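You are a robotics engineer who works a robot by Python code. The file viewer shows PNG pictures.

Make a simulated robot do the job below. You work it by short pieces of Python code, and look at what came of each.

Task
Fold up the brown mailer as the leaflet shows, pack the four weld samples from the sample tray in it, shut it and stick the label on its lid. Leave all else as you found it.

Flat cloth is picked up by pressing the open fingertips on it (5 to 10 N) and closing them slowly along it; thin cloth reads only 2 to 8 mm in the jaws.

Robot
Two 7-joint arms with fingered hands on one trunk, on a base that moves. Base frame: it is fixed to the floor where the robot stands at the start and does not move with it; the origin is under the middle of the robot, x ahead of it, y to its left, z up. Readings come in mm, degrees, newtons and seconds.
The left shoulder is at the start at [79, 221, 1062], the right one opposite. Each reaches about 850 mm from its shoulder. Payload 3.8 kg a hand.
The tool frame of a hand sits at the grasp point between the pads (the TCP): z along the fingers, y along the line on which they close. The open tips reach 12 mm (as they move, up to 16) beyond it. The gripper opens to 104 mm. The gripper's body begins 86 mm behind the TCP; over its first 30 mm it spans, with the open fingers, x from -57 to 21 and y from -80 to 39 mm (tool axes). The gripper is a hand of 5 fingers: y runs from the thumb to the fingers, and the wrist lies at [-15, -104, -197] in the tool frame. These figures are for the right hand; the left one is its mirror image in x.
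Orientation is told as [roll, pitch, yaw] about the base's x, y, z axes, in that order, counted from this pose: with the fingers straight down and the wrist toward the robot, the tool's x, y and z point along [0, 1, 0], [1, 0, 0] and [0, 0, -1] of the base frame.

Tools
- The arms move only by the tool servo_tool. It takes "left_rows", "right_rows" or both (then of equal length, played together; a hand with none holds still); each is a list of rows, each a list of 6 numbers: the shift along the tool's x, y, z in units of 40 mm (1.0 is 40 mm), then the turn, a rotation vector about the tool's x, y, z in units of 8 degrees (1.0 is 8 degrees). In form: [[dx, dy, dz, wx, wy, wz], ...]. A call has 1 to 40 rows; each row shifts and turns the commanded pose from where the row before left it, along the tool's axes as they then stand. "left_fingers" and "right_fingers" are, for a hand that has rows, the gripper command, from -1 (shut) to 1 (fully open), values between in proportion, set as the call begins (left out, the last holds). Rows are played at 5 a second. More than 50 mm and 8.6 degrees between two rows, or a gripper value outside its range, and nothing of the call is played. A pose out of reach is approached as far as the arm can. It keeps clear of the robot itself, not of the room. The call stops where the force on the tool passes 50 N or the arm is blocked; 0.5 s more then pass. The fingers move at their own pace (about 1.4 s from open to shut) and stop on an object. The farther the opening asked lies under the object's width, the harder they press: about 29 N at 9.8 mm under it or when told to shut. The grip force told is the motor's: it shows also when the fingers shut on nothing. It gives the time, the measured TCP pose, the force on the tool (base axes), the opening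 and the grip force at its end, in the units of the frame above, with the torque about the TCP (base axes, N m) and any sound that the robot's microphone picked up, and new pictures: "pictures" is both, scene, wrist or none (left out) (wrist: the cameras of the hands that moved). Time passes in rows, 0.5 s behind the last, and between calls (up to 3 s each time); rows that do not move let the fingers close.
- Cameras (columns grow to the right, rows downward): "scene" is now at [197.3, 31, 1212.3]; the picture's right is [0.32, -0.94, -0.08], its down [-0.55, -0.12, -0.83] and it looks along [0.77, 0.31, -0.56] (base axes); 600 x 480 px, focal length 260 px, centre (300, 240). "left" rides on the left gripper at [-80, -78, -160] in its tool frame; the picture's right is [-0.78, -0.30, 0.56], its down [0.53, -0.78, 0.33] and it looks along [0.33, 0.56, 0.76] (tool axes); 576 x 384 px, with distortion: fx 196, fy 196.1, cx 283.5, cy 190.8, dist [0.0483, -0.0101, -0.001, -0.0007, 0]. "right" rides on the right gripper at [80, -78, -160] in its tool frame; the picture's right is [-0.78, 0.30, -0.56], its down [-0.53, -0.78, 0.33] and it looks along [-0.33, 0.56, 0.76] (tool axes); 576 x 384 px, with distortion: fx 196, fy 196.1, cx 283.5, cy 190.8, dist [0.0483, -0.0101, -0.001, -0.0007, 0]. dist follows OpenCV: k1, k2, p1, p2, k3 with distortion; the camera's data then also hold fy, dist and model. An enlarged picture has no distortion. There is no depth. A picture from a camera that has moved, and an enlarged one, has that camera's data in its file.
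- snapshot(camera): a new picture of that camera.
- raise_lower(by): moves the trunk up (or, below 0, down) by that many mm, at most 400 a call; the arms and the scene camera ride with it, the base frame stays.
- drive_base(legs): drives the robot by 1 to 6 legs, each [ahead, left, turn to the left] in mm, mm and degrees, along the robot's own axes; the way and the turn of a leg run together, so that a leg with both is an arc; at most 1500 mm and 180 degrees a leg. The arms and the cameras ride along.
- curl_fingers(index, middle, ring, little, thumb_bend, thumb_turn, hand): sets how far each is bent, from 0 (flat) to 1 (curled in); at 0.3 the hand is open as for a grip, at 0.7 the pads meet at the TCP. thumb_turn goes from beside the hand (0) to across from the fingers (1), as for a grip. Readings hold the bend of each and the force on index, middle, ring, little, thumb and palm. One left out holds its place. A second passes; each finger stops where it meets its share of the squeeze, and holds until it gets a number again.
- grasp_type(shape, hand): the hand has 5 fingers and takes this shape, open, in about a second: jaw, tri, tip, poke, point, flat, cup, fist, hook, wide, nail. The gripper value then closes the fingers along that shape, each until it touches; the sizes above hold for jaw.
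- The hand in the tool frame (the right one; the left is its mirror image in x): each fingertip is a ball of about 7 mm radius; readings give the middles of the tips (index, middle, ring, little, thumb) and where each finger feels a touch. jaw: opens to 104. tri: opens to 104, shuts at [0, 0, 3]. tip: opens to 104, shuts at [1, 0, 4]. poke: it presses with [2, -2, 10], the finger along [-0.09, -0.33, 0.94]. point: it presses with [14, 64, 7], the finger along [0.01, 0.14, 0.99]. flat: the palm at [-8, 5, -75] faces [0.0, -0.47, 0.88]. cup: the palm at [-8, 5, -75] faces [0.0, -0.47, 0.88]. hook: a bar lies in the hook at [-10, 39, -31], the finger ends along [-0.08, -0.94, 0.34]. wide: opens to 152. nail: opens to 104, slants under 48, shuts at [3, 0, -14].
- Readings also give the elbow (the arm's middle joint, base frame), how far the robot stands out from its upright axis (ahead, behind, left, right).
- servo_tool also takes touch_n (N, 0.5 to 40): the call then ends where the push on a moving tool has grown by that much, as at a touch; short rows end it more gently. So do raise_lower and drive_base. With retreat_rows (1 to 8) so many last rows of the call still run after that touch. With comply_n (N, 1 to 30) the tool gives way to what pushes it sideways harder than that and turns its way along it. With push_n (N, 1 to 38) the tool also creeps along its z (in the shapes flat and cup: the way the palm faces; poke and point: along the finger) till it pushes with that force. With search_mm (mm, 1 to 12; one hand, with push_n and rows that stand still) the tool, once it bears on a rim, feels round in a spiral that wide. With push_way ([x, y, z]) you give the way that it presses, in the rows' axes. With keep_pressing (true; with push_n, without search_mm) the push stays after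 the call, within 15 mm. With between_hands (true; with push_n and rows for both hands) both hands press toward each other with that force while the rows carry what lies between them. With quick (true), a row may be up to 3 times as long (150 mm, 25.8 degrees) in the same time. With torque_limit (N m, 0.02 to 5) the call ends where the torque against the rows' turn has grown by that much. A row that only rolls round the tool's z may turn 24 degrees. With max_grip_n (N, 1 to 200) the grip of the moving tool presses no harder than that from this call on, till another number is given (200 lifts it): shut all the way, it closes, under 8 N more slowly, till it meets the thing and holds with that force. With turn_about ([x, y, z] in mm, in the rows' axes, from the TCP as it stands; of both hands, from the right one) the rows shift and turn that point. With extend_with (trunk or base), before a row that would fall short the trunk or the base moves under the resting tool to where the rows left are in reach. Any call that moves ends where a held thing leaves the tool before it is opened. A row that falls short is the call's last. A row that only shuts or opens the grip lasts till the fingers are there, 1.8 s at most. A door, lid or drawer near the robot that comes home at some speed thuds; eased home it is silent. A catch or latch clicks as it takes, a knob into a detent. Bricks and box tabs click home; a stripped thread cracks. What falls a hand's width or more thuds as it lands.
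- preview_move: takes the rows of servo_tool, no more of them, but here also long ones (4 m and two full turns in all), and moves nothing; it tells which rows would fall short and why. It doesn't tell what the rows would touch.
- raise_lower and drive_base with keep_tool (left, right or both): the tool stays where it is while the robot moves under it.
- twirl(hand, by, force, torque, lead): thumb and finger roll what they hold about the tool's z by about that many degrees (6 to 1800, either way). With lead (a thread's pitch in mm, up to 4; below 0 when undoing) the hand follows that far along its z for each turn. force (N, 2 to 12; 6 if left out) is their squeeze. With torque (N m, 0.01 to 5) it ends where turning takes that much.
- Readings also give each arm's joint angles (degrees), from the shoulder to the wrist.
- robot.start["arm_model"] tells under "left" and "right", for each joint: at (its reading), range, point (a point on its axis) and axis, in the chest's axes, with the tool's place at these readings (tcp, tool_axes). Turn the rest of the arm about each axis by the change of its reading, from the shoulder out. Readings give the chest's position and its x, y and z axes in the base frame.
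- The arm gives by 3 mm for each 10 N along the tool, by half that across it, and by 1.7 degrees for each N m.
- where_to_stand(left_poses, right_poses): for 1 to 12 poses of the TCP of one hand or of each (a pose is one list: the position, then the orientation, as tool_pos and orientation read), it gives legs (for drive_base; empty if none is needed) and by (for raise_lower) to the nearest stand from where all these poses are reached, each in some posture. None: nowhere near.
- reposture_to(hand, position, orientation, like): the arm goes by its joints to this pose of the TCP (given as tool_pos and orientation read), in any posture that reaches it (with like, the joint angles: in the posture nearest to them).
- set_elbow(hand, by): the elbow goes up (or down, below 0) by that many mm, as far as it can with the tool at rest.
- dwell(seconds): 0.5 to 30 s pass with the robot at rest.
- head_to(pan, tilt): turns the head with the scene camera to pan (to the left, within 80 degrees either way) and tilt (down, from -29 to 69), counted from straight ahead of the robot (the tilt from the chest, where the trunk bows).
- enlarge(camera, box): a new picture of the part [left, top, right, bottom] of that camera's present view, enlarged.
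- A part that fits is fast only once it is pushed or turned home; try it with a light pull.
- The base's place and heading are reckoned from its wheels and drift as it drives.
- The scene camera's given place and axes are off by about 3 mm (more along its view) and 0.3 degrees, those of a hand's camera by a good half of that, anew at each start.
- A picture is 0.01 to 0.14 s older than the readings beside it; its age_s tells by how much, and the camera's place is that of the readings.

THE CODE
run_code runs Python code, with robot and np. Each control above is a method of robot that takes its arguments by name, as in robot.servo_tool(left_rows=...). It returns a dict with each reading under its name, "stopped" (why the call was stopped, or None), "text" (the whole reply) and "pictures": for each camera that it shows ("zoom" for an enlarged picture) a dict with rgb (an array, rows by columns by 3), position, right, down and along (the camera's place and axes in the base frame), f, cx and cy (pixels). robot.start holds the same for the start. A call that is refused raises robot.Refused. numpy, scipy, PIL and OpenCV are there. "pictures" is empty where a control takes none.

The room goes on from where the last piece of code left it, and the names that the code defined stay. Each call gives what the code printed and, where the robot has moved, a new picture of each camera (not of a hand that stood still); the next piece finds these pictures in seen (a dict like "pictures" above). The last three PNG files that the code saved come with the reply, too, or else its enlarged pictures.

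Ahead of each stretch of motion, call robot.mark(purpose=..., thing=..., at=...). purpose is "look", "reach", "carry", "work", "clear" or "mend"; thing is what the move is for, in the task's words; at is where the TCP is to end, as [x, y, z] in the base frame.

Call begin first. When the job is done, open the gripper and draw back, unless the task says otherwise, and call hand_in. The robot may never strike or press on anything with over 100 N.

Request:
begin()

```text
The code runs in /workdir/runs/start0.
t: 0.0
left_tool_pos: [351.3, 445.5, 957.1]
left_orientation: [-0.1, -0.1, 0.0]
left_ft_force: [0.5, -0.1, 0.7]
left_wrist_torque: [-0.05, -0.01, 0.03]
left_finger_gap: 103.7
left_gripper_force: 0.1
left_shape: jaw
left_bend: [0.3, 0.3, 0.3, 0.3, 0.3, 0.97]
left_finger forces: [0.0, 0.1, 0.0, 0.1, 0.1, 0.0]
left_fingertips: [[-6.3, 57.6, 2.7], [10.7, 59.1, 5.0], [27.6, 60.4, 0.0], [42.9, 57.3, -18.9], [-0.2, -58.9, 0.9]]
left_joint angles: [-8.7, 51.5, 65.9, 132.1, 76.5, -102.4, 6.1]
left_elbow: [30.0, 465.8, 909.6]
right_tool_pos: [461.4, 26.2, 1022.4]
right_orientation: [0.0, 0.0, 0.1]
right_ft_force: [-0.6, 0.2, -0.2]
right_wrist_torque: [-0.01, -0.01, 0.0]
right_finger_gap: 103.4
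right_gripper_force: 0.1
right_shape: jaw
right_bend: [0.3, 0.3, 0.3, 0.3, 0.3, 0.97]
right_finger forces: [0.0, 0.0, 0.0, 0.0, 0.0, 0.0]
right_fingertips: [[6.3, 57.7, 3.8], [-11.1, 58.9, 4.2], [-28.6, 59.2, 0.2], [-43.3, 57.1, -19.7], [0.5, -58.7, 1.9]]
right_joint angles: [111.4, 20.9, -69.4, 112.6, -113.1, 107.9, -97.0]
right_elbow: [357.3, -300.8, 1108.3]
trunk travel left (down, up): [-150.0, 306.0]
robot x, y, heading: [0.8, 1.7, 0.1]
stands out: [537.0, 316.0, 528.0, 359.0]
chest position: [41.4, 0.2, 1072.9]
chest axes: [[0.97, 0.0, -0.243], [0.0, 1.0, -0.0001], [0.243, 0.0001, 0.97]]
head pan, tilt: [19.3, 20.7]
at 0 s; pictures: scene, right, left
```

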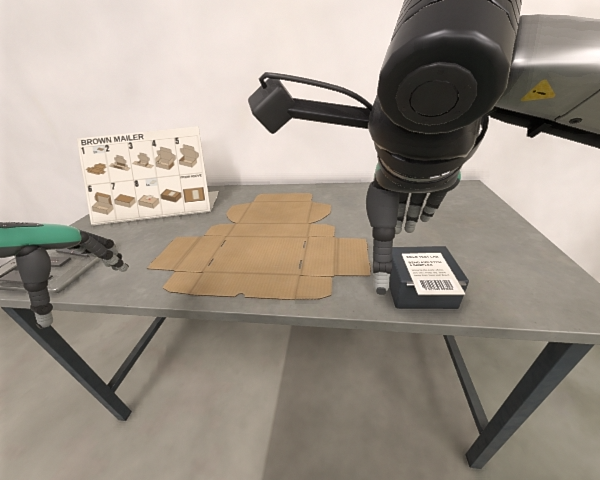

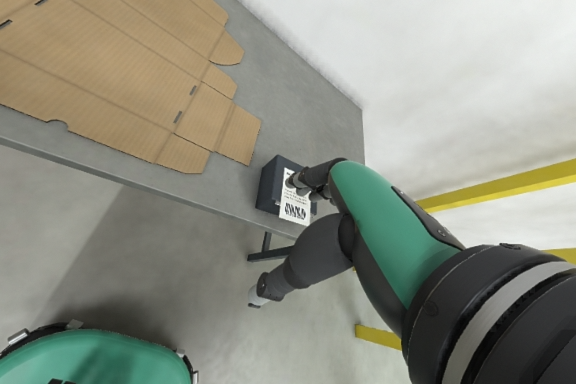

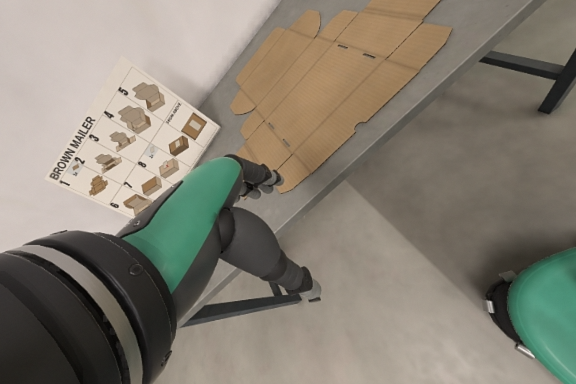

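```python
from PIL import Image
import pickle
print(robot.start.keys())
S0=robot.start['pictures']
for k,v in S0.items(): print(k,{a:b for a,b in v.items() if a!='rgb'})
def save(p,n,s=1):
    im=Image.fromarray(p['rgb'] if isinstance(p,dict) else p)
    if s!=1: im=im.resize((int(im.width*s),int(im.height*s)),Image.LANCZOS)
    im.save(n)
r=robot.enlarge(camera='scene',box=[70,120,220,230]); Z1=r['pictures']['zoom']; print(Z1['rgb'].shape); save(Z1,'leaf.png',2)
r=robot.enlarge(camera='left',box=[40,50,230,230]); Z2=r['pictures']['zoom']; save(Z2,'leaf2.png',2)
r=robot.enlarge(camera='scene',box=[135,170,385,320]); Z3=r['pictures']['zoom']; save(Z3,'m.png',2)
print(r['text'])
```

```text
dict_keys(['stopped', 'text', 't', 'left_tool_pos', 'left_orientation', 'left_ft_force', 'left_wrist_torque', 'left_finger_gap', 'left_gripper_force', 'left_shape', 'left_bend', 'left_finger forces', 'left_fingertips', 'left_joint angles', 'left_elbow', 'right_tool_pos', 'right_orientation', 'right_ft_force', 'right_wrist_torque', 'right_finger_gap', 'right_gripper_force', 'right_shape', 'right_bend', 'right_finger forces', 'right_fingertips', 'right_joint angles', 'right_elbow', 'trunk travel left (down, up)', 'robot x, y, heading', 'stands out', 'chest position', 'chest axes', 'head pan, tilt', 'pictures', 'arm_model'])
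scene {'position': array([ 197.3,   31. , 1212.3]), 'right': array([ 0.3212, -0.9436, -0.0804]), 'down': array([-0.5504, -0.117 , -0.8266]), 'along': array([ 0.7706,  0.3098, -0.557 ]), 'f': 259.8, 'cx': 300.0, 'cy': 240.0, 'age_s': 0.018}
right {'position': array([ 384.6,  105.7, 1182.3]), 'right': array([ 0.2956, -0.7766,  0.5562]), 'down': array([-0.7775, -0.5339, -0.3322]), 'along': array([ 0.5549, -0.3343, -0.7617]), 'f': 196.0, 'cx': 283.5, 'cy': 190.8, 'fy': 196.1, 'dist': array([ 0.0483, -0.0101, -0.001 , -0.0007,  0.    ]), 'model': 'radial', 'age_s': 0.034}
left {'position': array([ 275.6,  364.9, 1116.4]), 'right': array([-0.2973, -0.7763, -0.5558]), 'down': array([-0.778 ,  0.5345, -0.3303]), 'along': array([ 0.5536,  0.3341, -0.7628]), 'f': 196.0, 'cx': 283.5, 'cy': 190.8, 'fy': 196.1, 'dist': array([ 0.0483, -0.0101, -0.001 , -0.0007,  0.    ]), 'model': 'radial', 'age_s': 0.024}
(480, 600, 3)
2.40 times; it has an f, cx and cy of its own
at 0 s; pictures: leaf.png, leaf2.png, m.png
```

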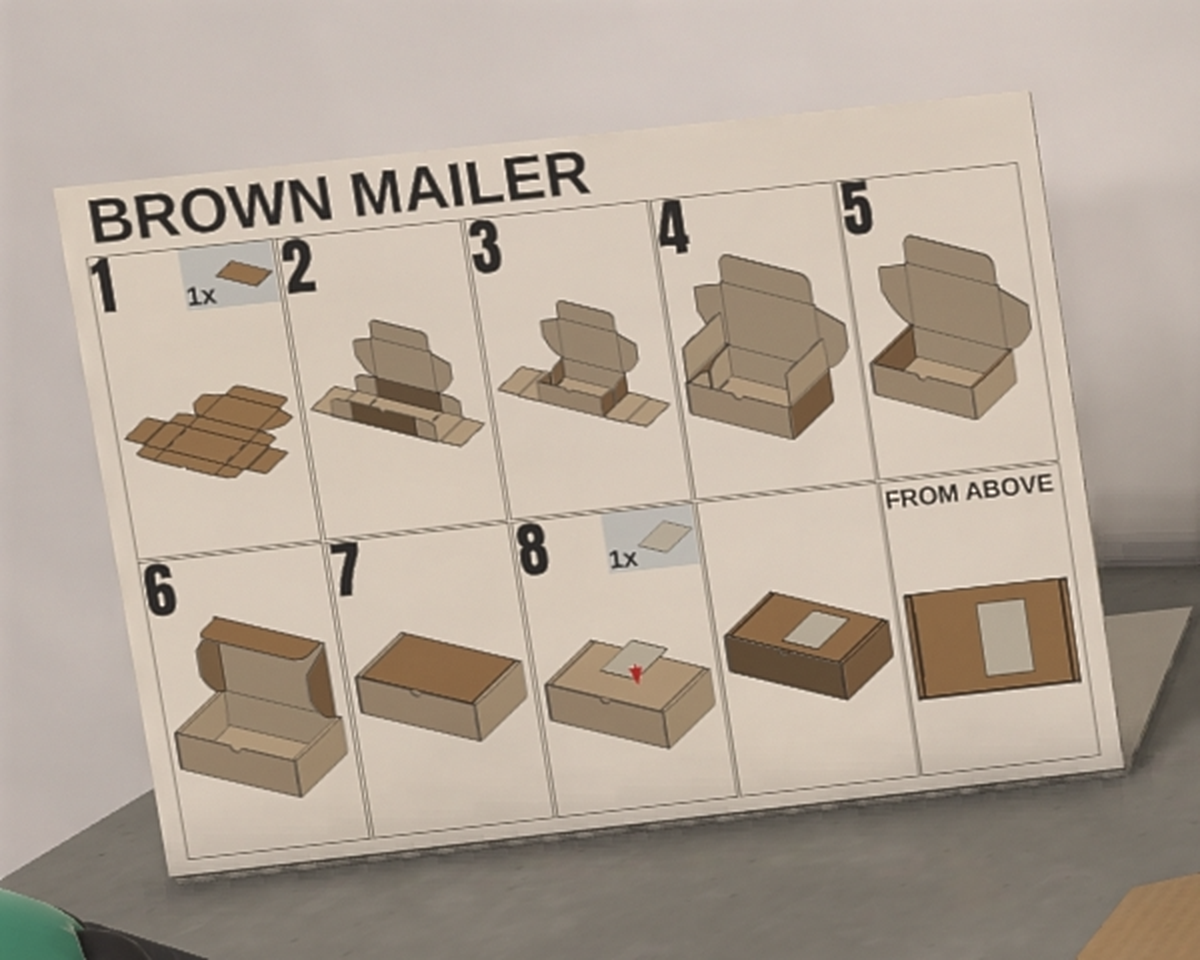

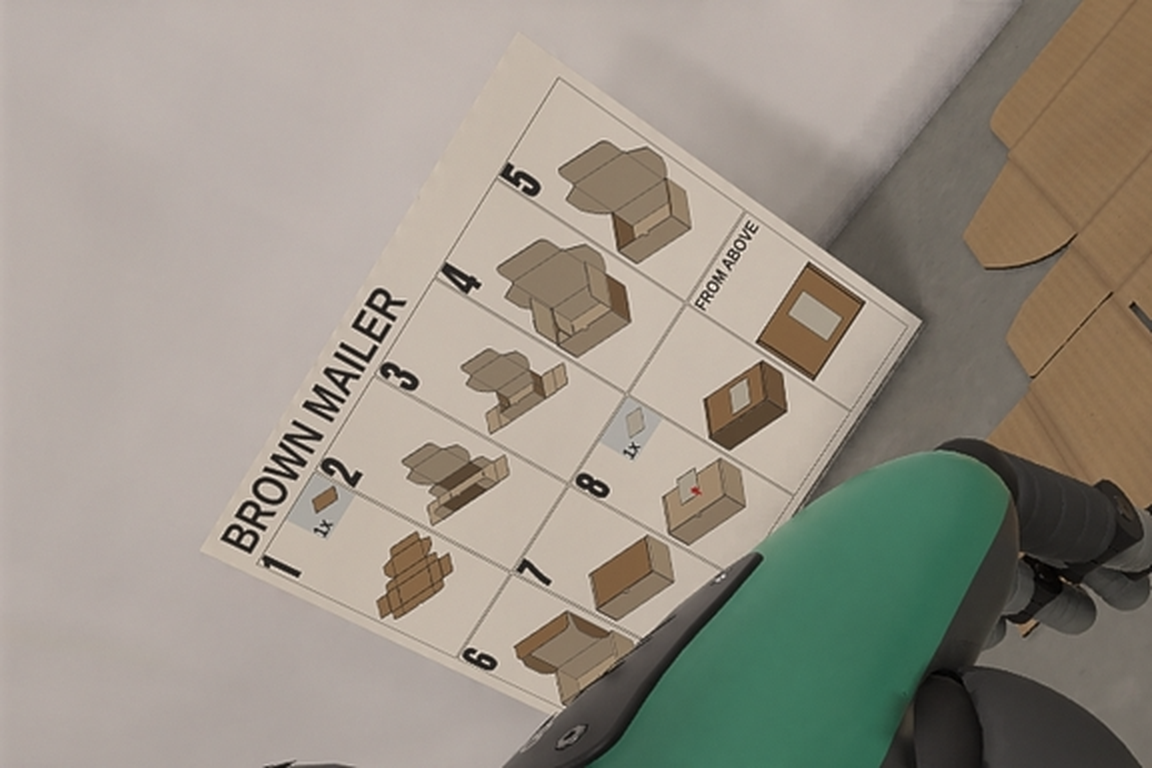

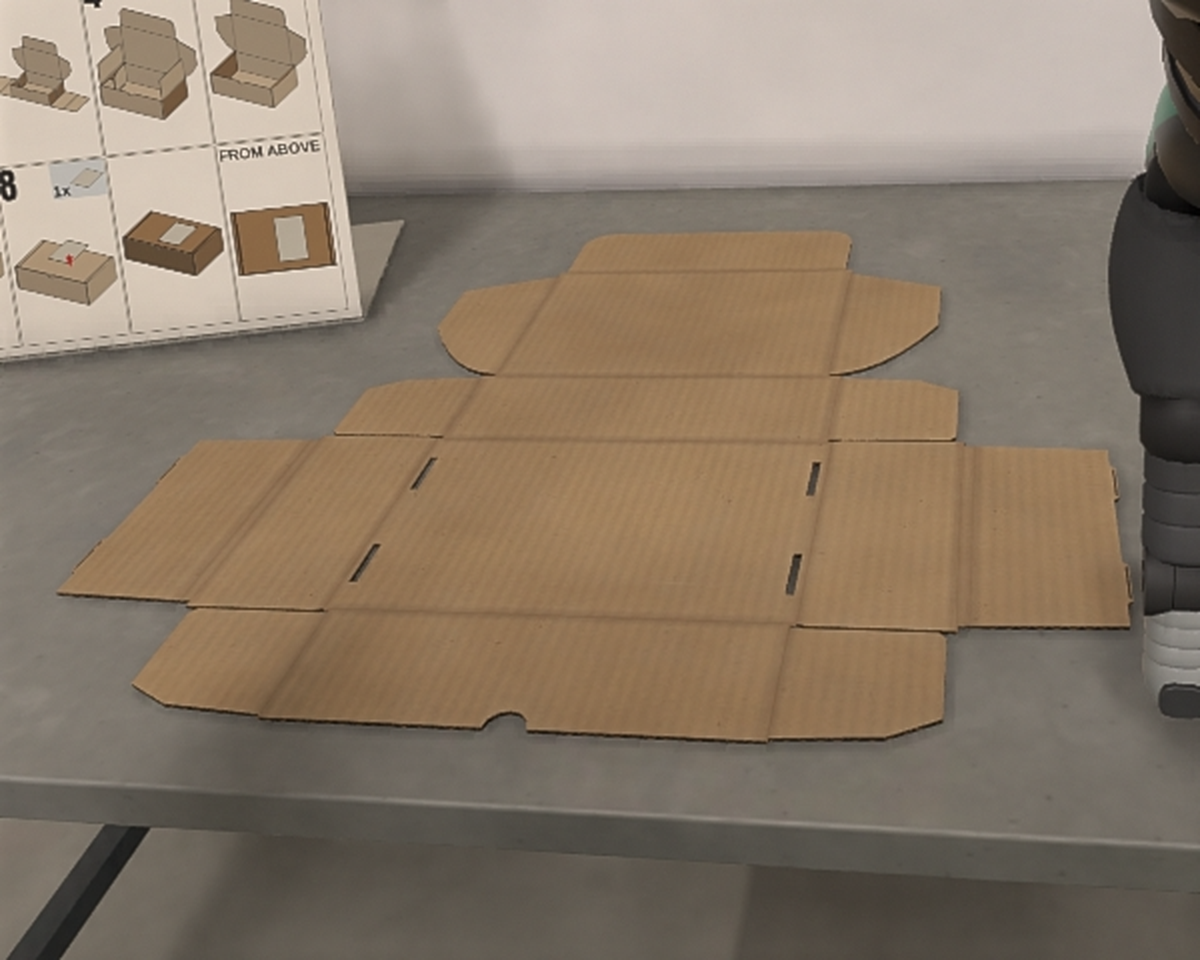

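```python
def zoom(cam,box,n=None,s=2):
    r=robot.enlarge(camera=cam,box=box); z=r['pictures']['zoom']
    if n: save(z,n,s)
    return z
zoom('scene',[80,140,150,190],'a.png')
zoom('scene',[130,130,205,185],'b.png')
zoom('scene',[140,165,215,220],'c.png')
```

```text
at 0 s; pictures: a.png, b.png, c.png
```

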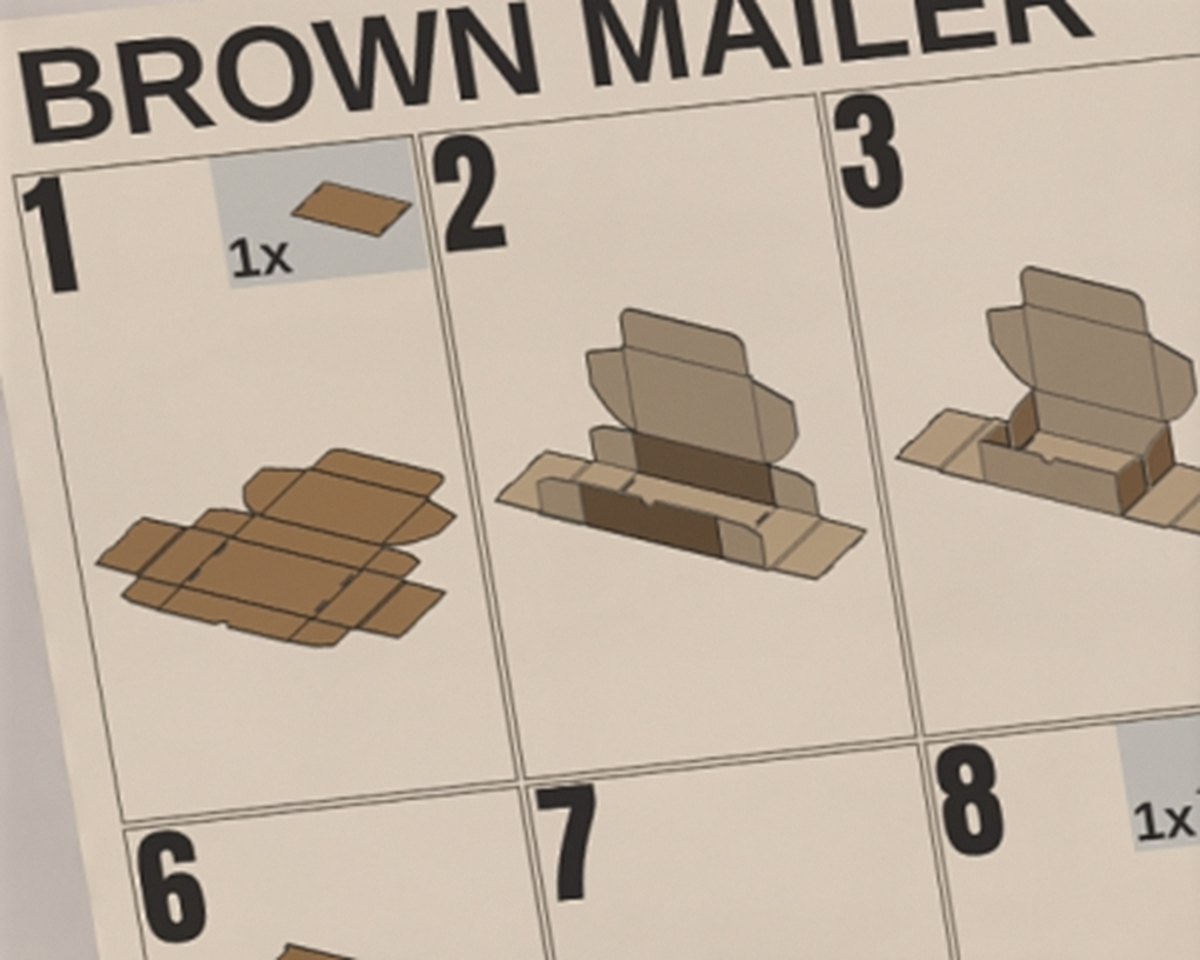

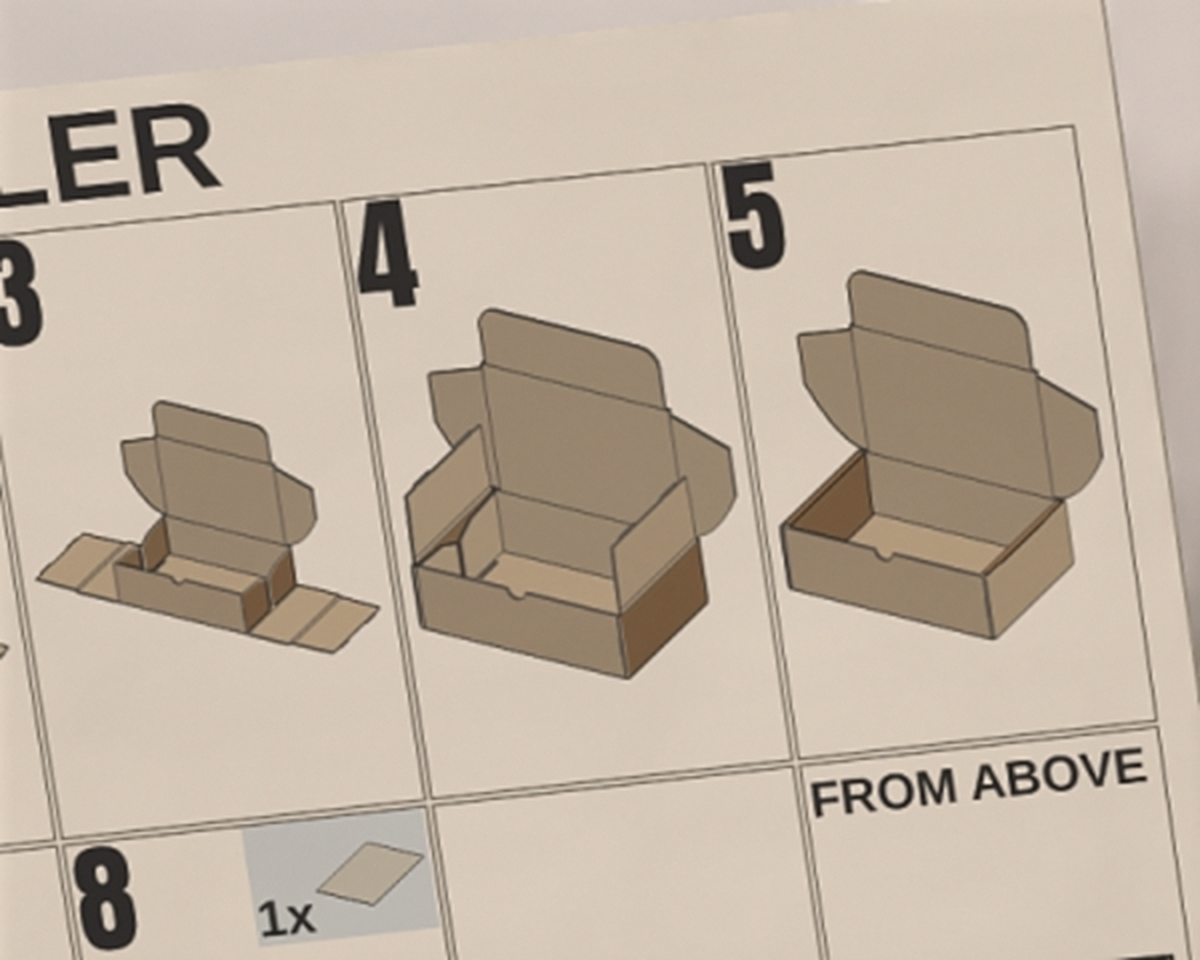

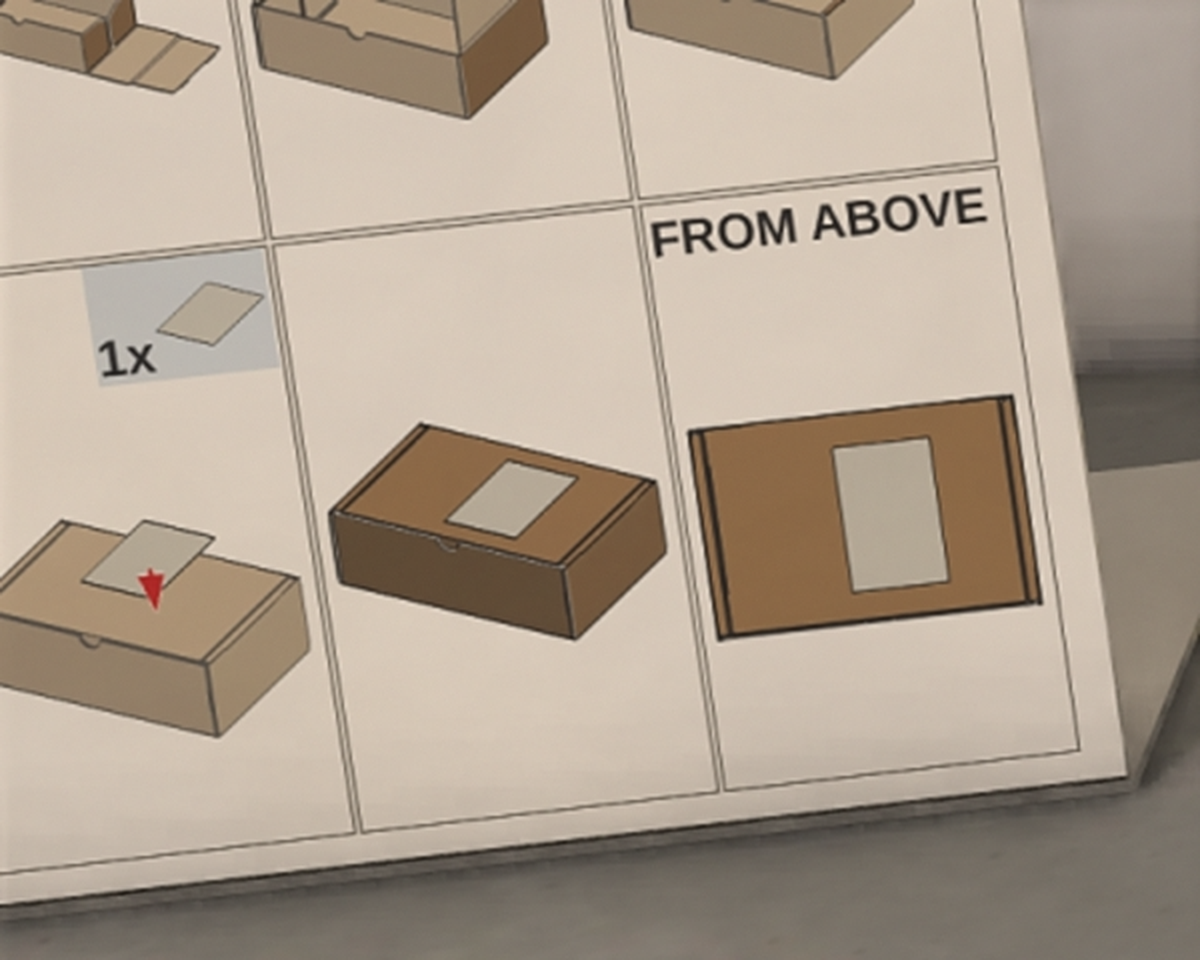

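```python
zoom('scene',[0,210,130,320],'a.png')
Zp=zoom('scene',[370,225,490,320],'b.png')
Zp2=zoom('right',[240,140,340,240],'c.png')
```

```text
at 0 s; pictures: a.png, b.png, c.png
```

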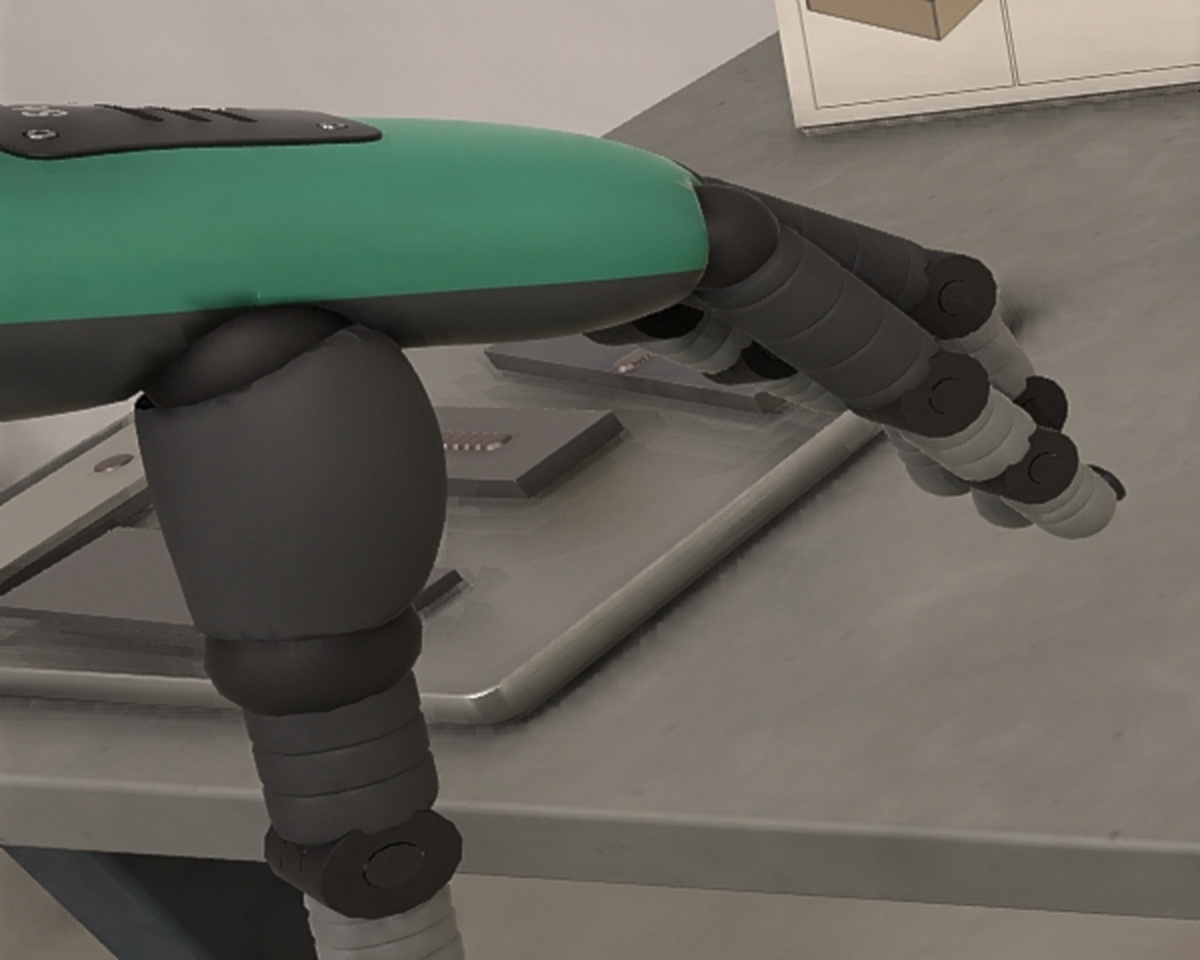

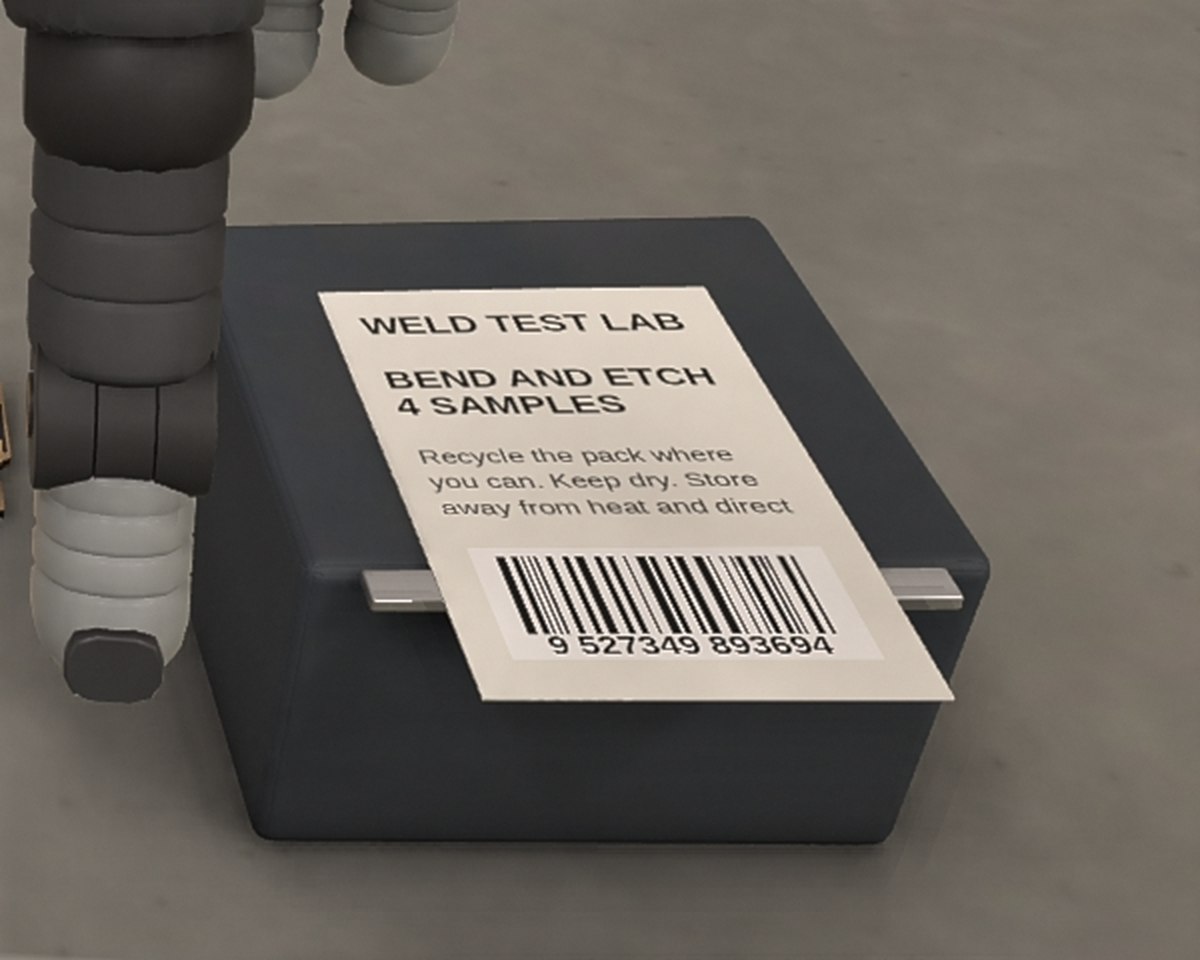

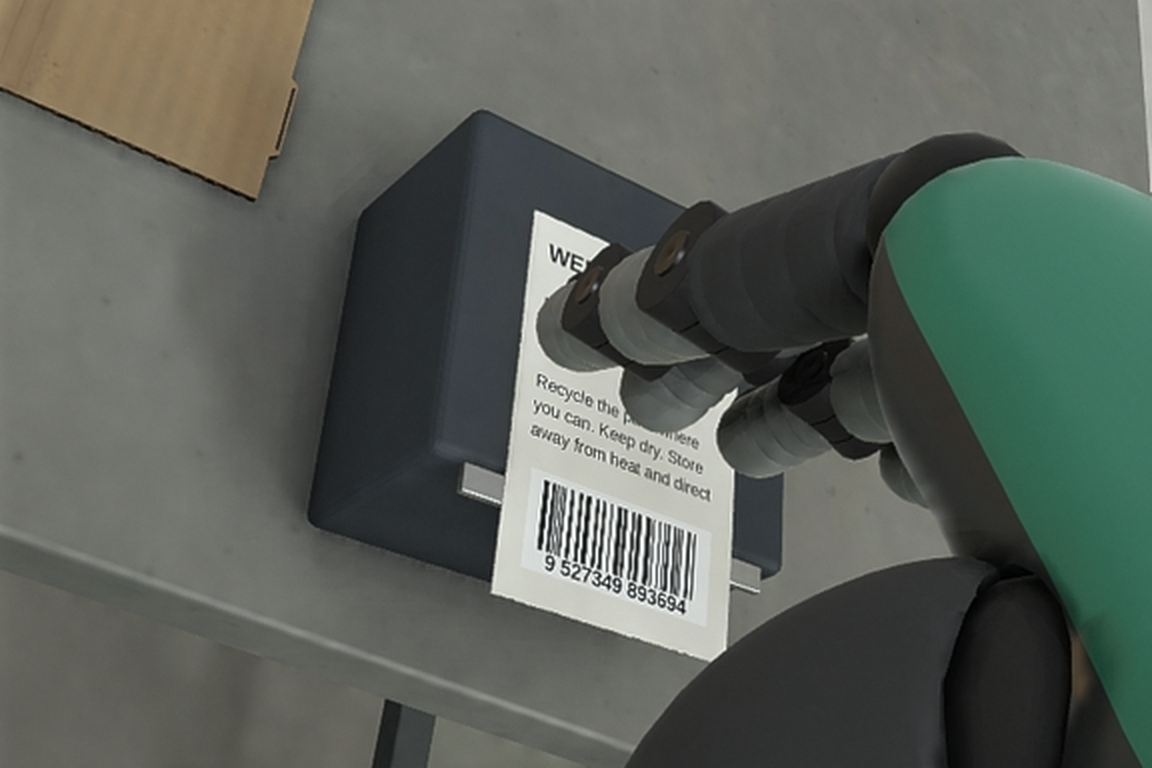

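```python
import cv2
def ray(p,u,v):
    if 'dist' in p and p['dist'] is not None and np.any(p['dist']):
        K=np.array([[p['f'],0,p['cx']],[0,p.get('fy',p['f']),p['cy']],[0,0,1]])
        x,y=cv2.undistortPoints(np.array([[[u,v]]],float),K,np.array(p['dist']))[0,0]
    else:
        x=(u-p['cx'])/p['f']; y=(v-p['cy'])/p.get('fy',p['f'])
    d=np.array(p['along'])+x*np.array(p['right'])+y*np.array(p['down'])
    return np.array(p['position'],float),d/np.linalg.norm(d)
def onz(p,u,v,z):
    o,d=ray(p,u,v); return o+d*(z-o[2])/d[2]
def proj(p,P):
    P=np.atleast_2d(np.array(P,float)); q=P-np.array(p['position'])
    z=q@np.array(p['along']); x=q@np.array(p['right'])/z; y=q@np.array(p['down'])/z
    if 'dist' in p and p['dist'] is not None:
        k1,k2,p1,p2,k3=p['dist']; r2=x*x+y*y; g=1+k1*r2+k2*r2**2+k3*r2**3
        x,y=x*g+2*p1*x*y+p2*(r2+2*x*x), y*g+p1*(r2+2*y*y)+2*p2*x*y
    return np.c_[p['cx']+p['f']*x,p['cy']+p.get('fy',p['f'])*y]
def tri(*obs):
    A=np.zeros((3,3));b=np.zeros(3);L=[]
    for p,u,v in obs:
        o,d=ray(p,u,v);M=np.eye(3)-np.outer(d,d);A+=M;b+=M@o;L.append((o,M))
    X=np.linalg.solve(A,b); return X,[round(float(np.linalg.norm(M@(X-o))),1) for o,M in L]
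np.set_printoptions(precision=1,suppress=True,linewidth=150)
ZR=zoom('right',[0,0,270,180],'a.png')
ZL=zoom('left',[210,0,480,200],'b.png')
print({a:b for a,b in ZR.items() if a!='rgb'})
```

```text
{'position': array([ 384.6,  105.7, 1182.3]), 'right': array([ 0.3, -0.8,  0.6]), 'down': array([-0.8, -0.5, -0.3]), 'along': array([ 0.6, -0.3, -0.8]), 'f': 433.0, 'cx': 598.0, 'cy': 405.7, 'age_s': 0.034}
at 0 s; pictures: a.png, b.png
```

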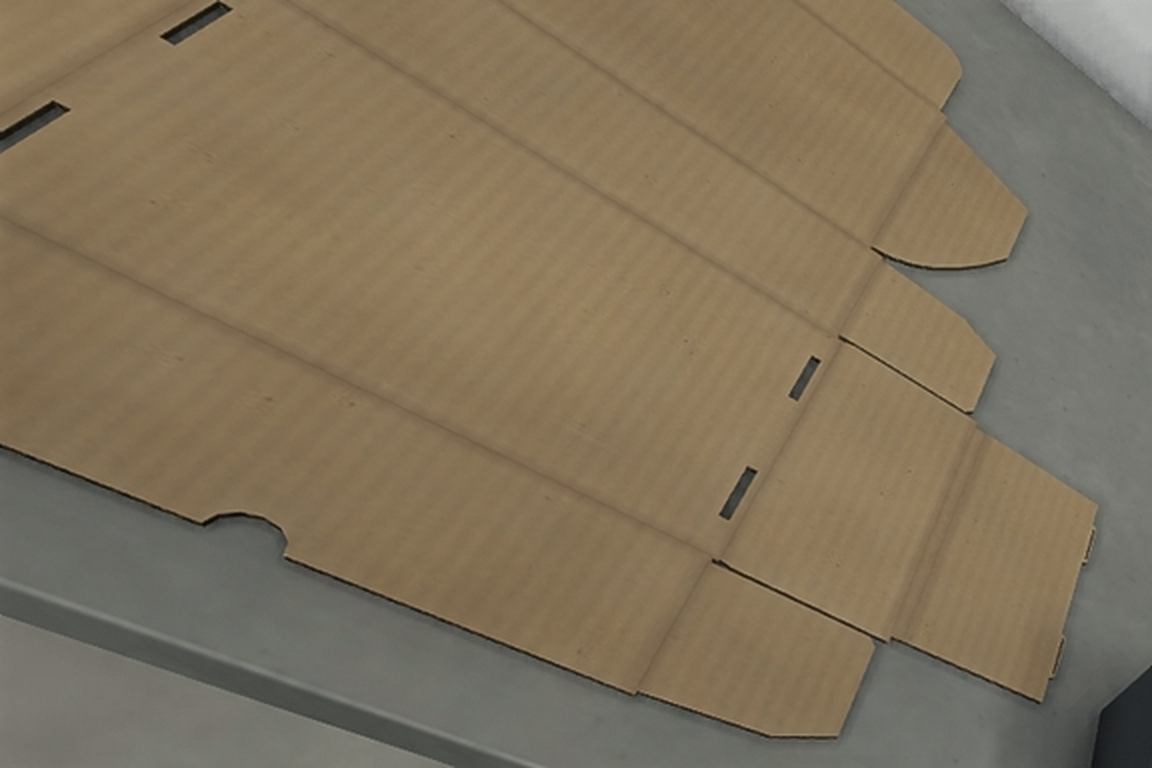

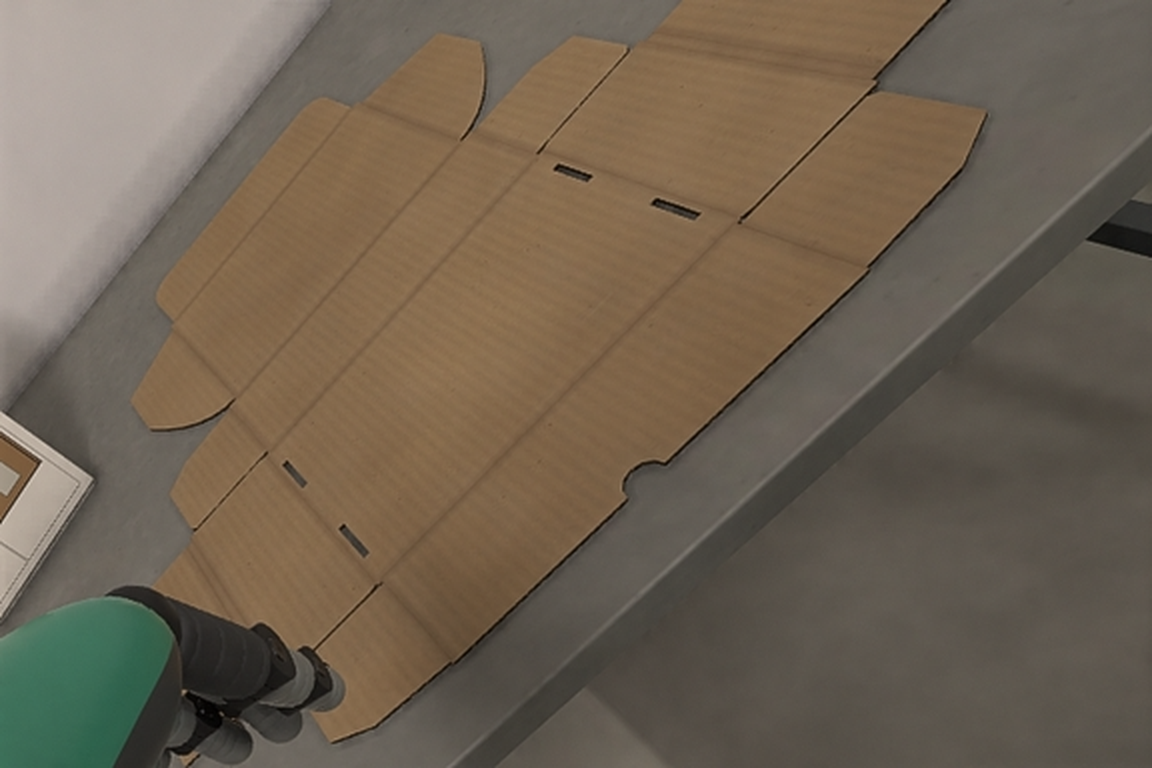

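```python
h=lambda p,u,v:(p,u/2-.25,v/2-.25)
pts={
'slotRF':[h(Z3,795,574),h(ZR,738,492),h(ZL,675,209)],
'slotRB':[h(Z3,813,478),h(ZR,804,378),h(ZL,573,172)],
'slotLB':[h(Z3,424,473),h(ZR,197,22),h(ZL,294,473)],
'slotLF':[h(Z3,365,562),h(ZL,354,540)],
'FRcorner':[h(Z3,768,740),h(ZR,635,692),h(ZL,868,268)],
'earFR':[h(Z3,944,720),h(ZR,838,736),h(ZL,986,113)],
'lidearR':[h(Z3,940,287),h(ZR,1028,210),h(ZL,438,34)],
'lidearL':[h(Z3,464,293),h(ZL,132,401)],
'sideRF':[h(Z3,1130,626),h(ZR,1041,700)],
'sideRB':[h(Z3,1107,451),h(ZR,1097,508)],
}
for k,o in pts.items(): print(k,*tri(*o))
```

```text
slotRF [664.3 220.7 799.4] [3.0, 3.0, 1.6]
slotRB [748.3 237.5 800. ] [3.7, 3.6, 1.8]
slotLB [703.1 471.7 800. ] [3.2, 2.7, 2.0]
slotLF [610.5 451.6 806.7] [1.6, 1.6]
FRcorner [550.8 195.  800.5] [3.0, 3.1, 0.9]
earFR [583.4 122.8 798.8] [3.2, 3.6, 1.1]
lidearR [1005.7  222.5  796.7] [4.3, 4.8, 2.6]
lidearL [918.2 576.9 803.3] [2.3, 2.3]
sideRF [656.9  51.  809. ] [3.1, 3.1]
sideRB [790.8  78.6 816.4] [3.4, 3.4]
at 0 s; pictures: none, as the robot has not moved
```

```python
from PIL import ImageDraw
def ortho(p,c,ang,w,hh,z,s=1.6,name=None,grid=50):
    # view from above, centre c, 'up' in the picture = direction ang (deg)
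    a=np.radians(ang); U=np.array([np.cos(a),np.sin(a),0]); L=np.array([-np.sin(a),np.cos(a),0])
    W,H=int(w*s),int(hh*s)
    jj,ii=np.meshgrid(np.arange(W),np.arange(H))
    P=np.array([c[0],c[1],z])+((H/2-ii)/s)[...,None]*U+((W/2-jj)/s)[...,None]*L
    uv=proj(p,P.reshape(-1,3)).reshape(H,W,2).astype(np.float32)
    im=cv2.remap(p['rgb'],uv[...,0],uv[...,1],cv2.INTER_CUBIC)
    I=Image.fromarray(im); d=ImageDraw.Draw(I)
    if grid:
        for g in np.arange(-1000,1000,grid):
            x=W/2-g*s; y=H/2-g*s
            d.line([x,0,x,8],fill=(255,255,0)); d.text((x+2,8),str(g),fill=(255,255,0))
            d.line([0,y,8,y],fill=(255,255,0)); d.text((10,y-5),str(g),fill=(255,255,0))
            for g2 in np.arange(-1000,1000,grid):
                y2=H/2-g2*s; d.line([x-2,y2,x+2,y2],fill=(0,255,255)); d.line([x,y2-2,x,y2+2],fill=(0,255,255))
    if name: I.save(name)
    return I
c=np.mean([[664.3,220.7],[748.3,237.5],[703.1,471.7],[619,455]],0); print(c, np.degrees(np.arctan2(748.3-703.1,471.7-237.5)))
ortho(Z3,c+100*np.array([.98,.19]),11,700,650,800,1.7,'a.png')
ortho(ZR,c+100*np.array([.98,.19]),11,700,650,800,1.7,'b.png')
ortho(ZL,c+100*np.array([.98,.19]),11,700,650,800,1.7,'c.png')
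```

```text
[683.7 346.2] 10.923632298906831
at 0 s; pictures: a.png, b.png, c.png
```

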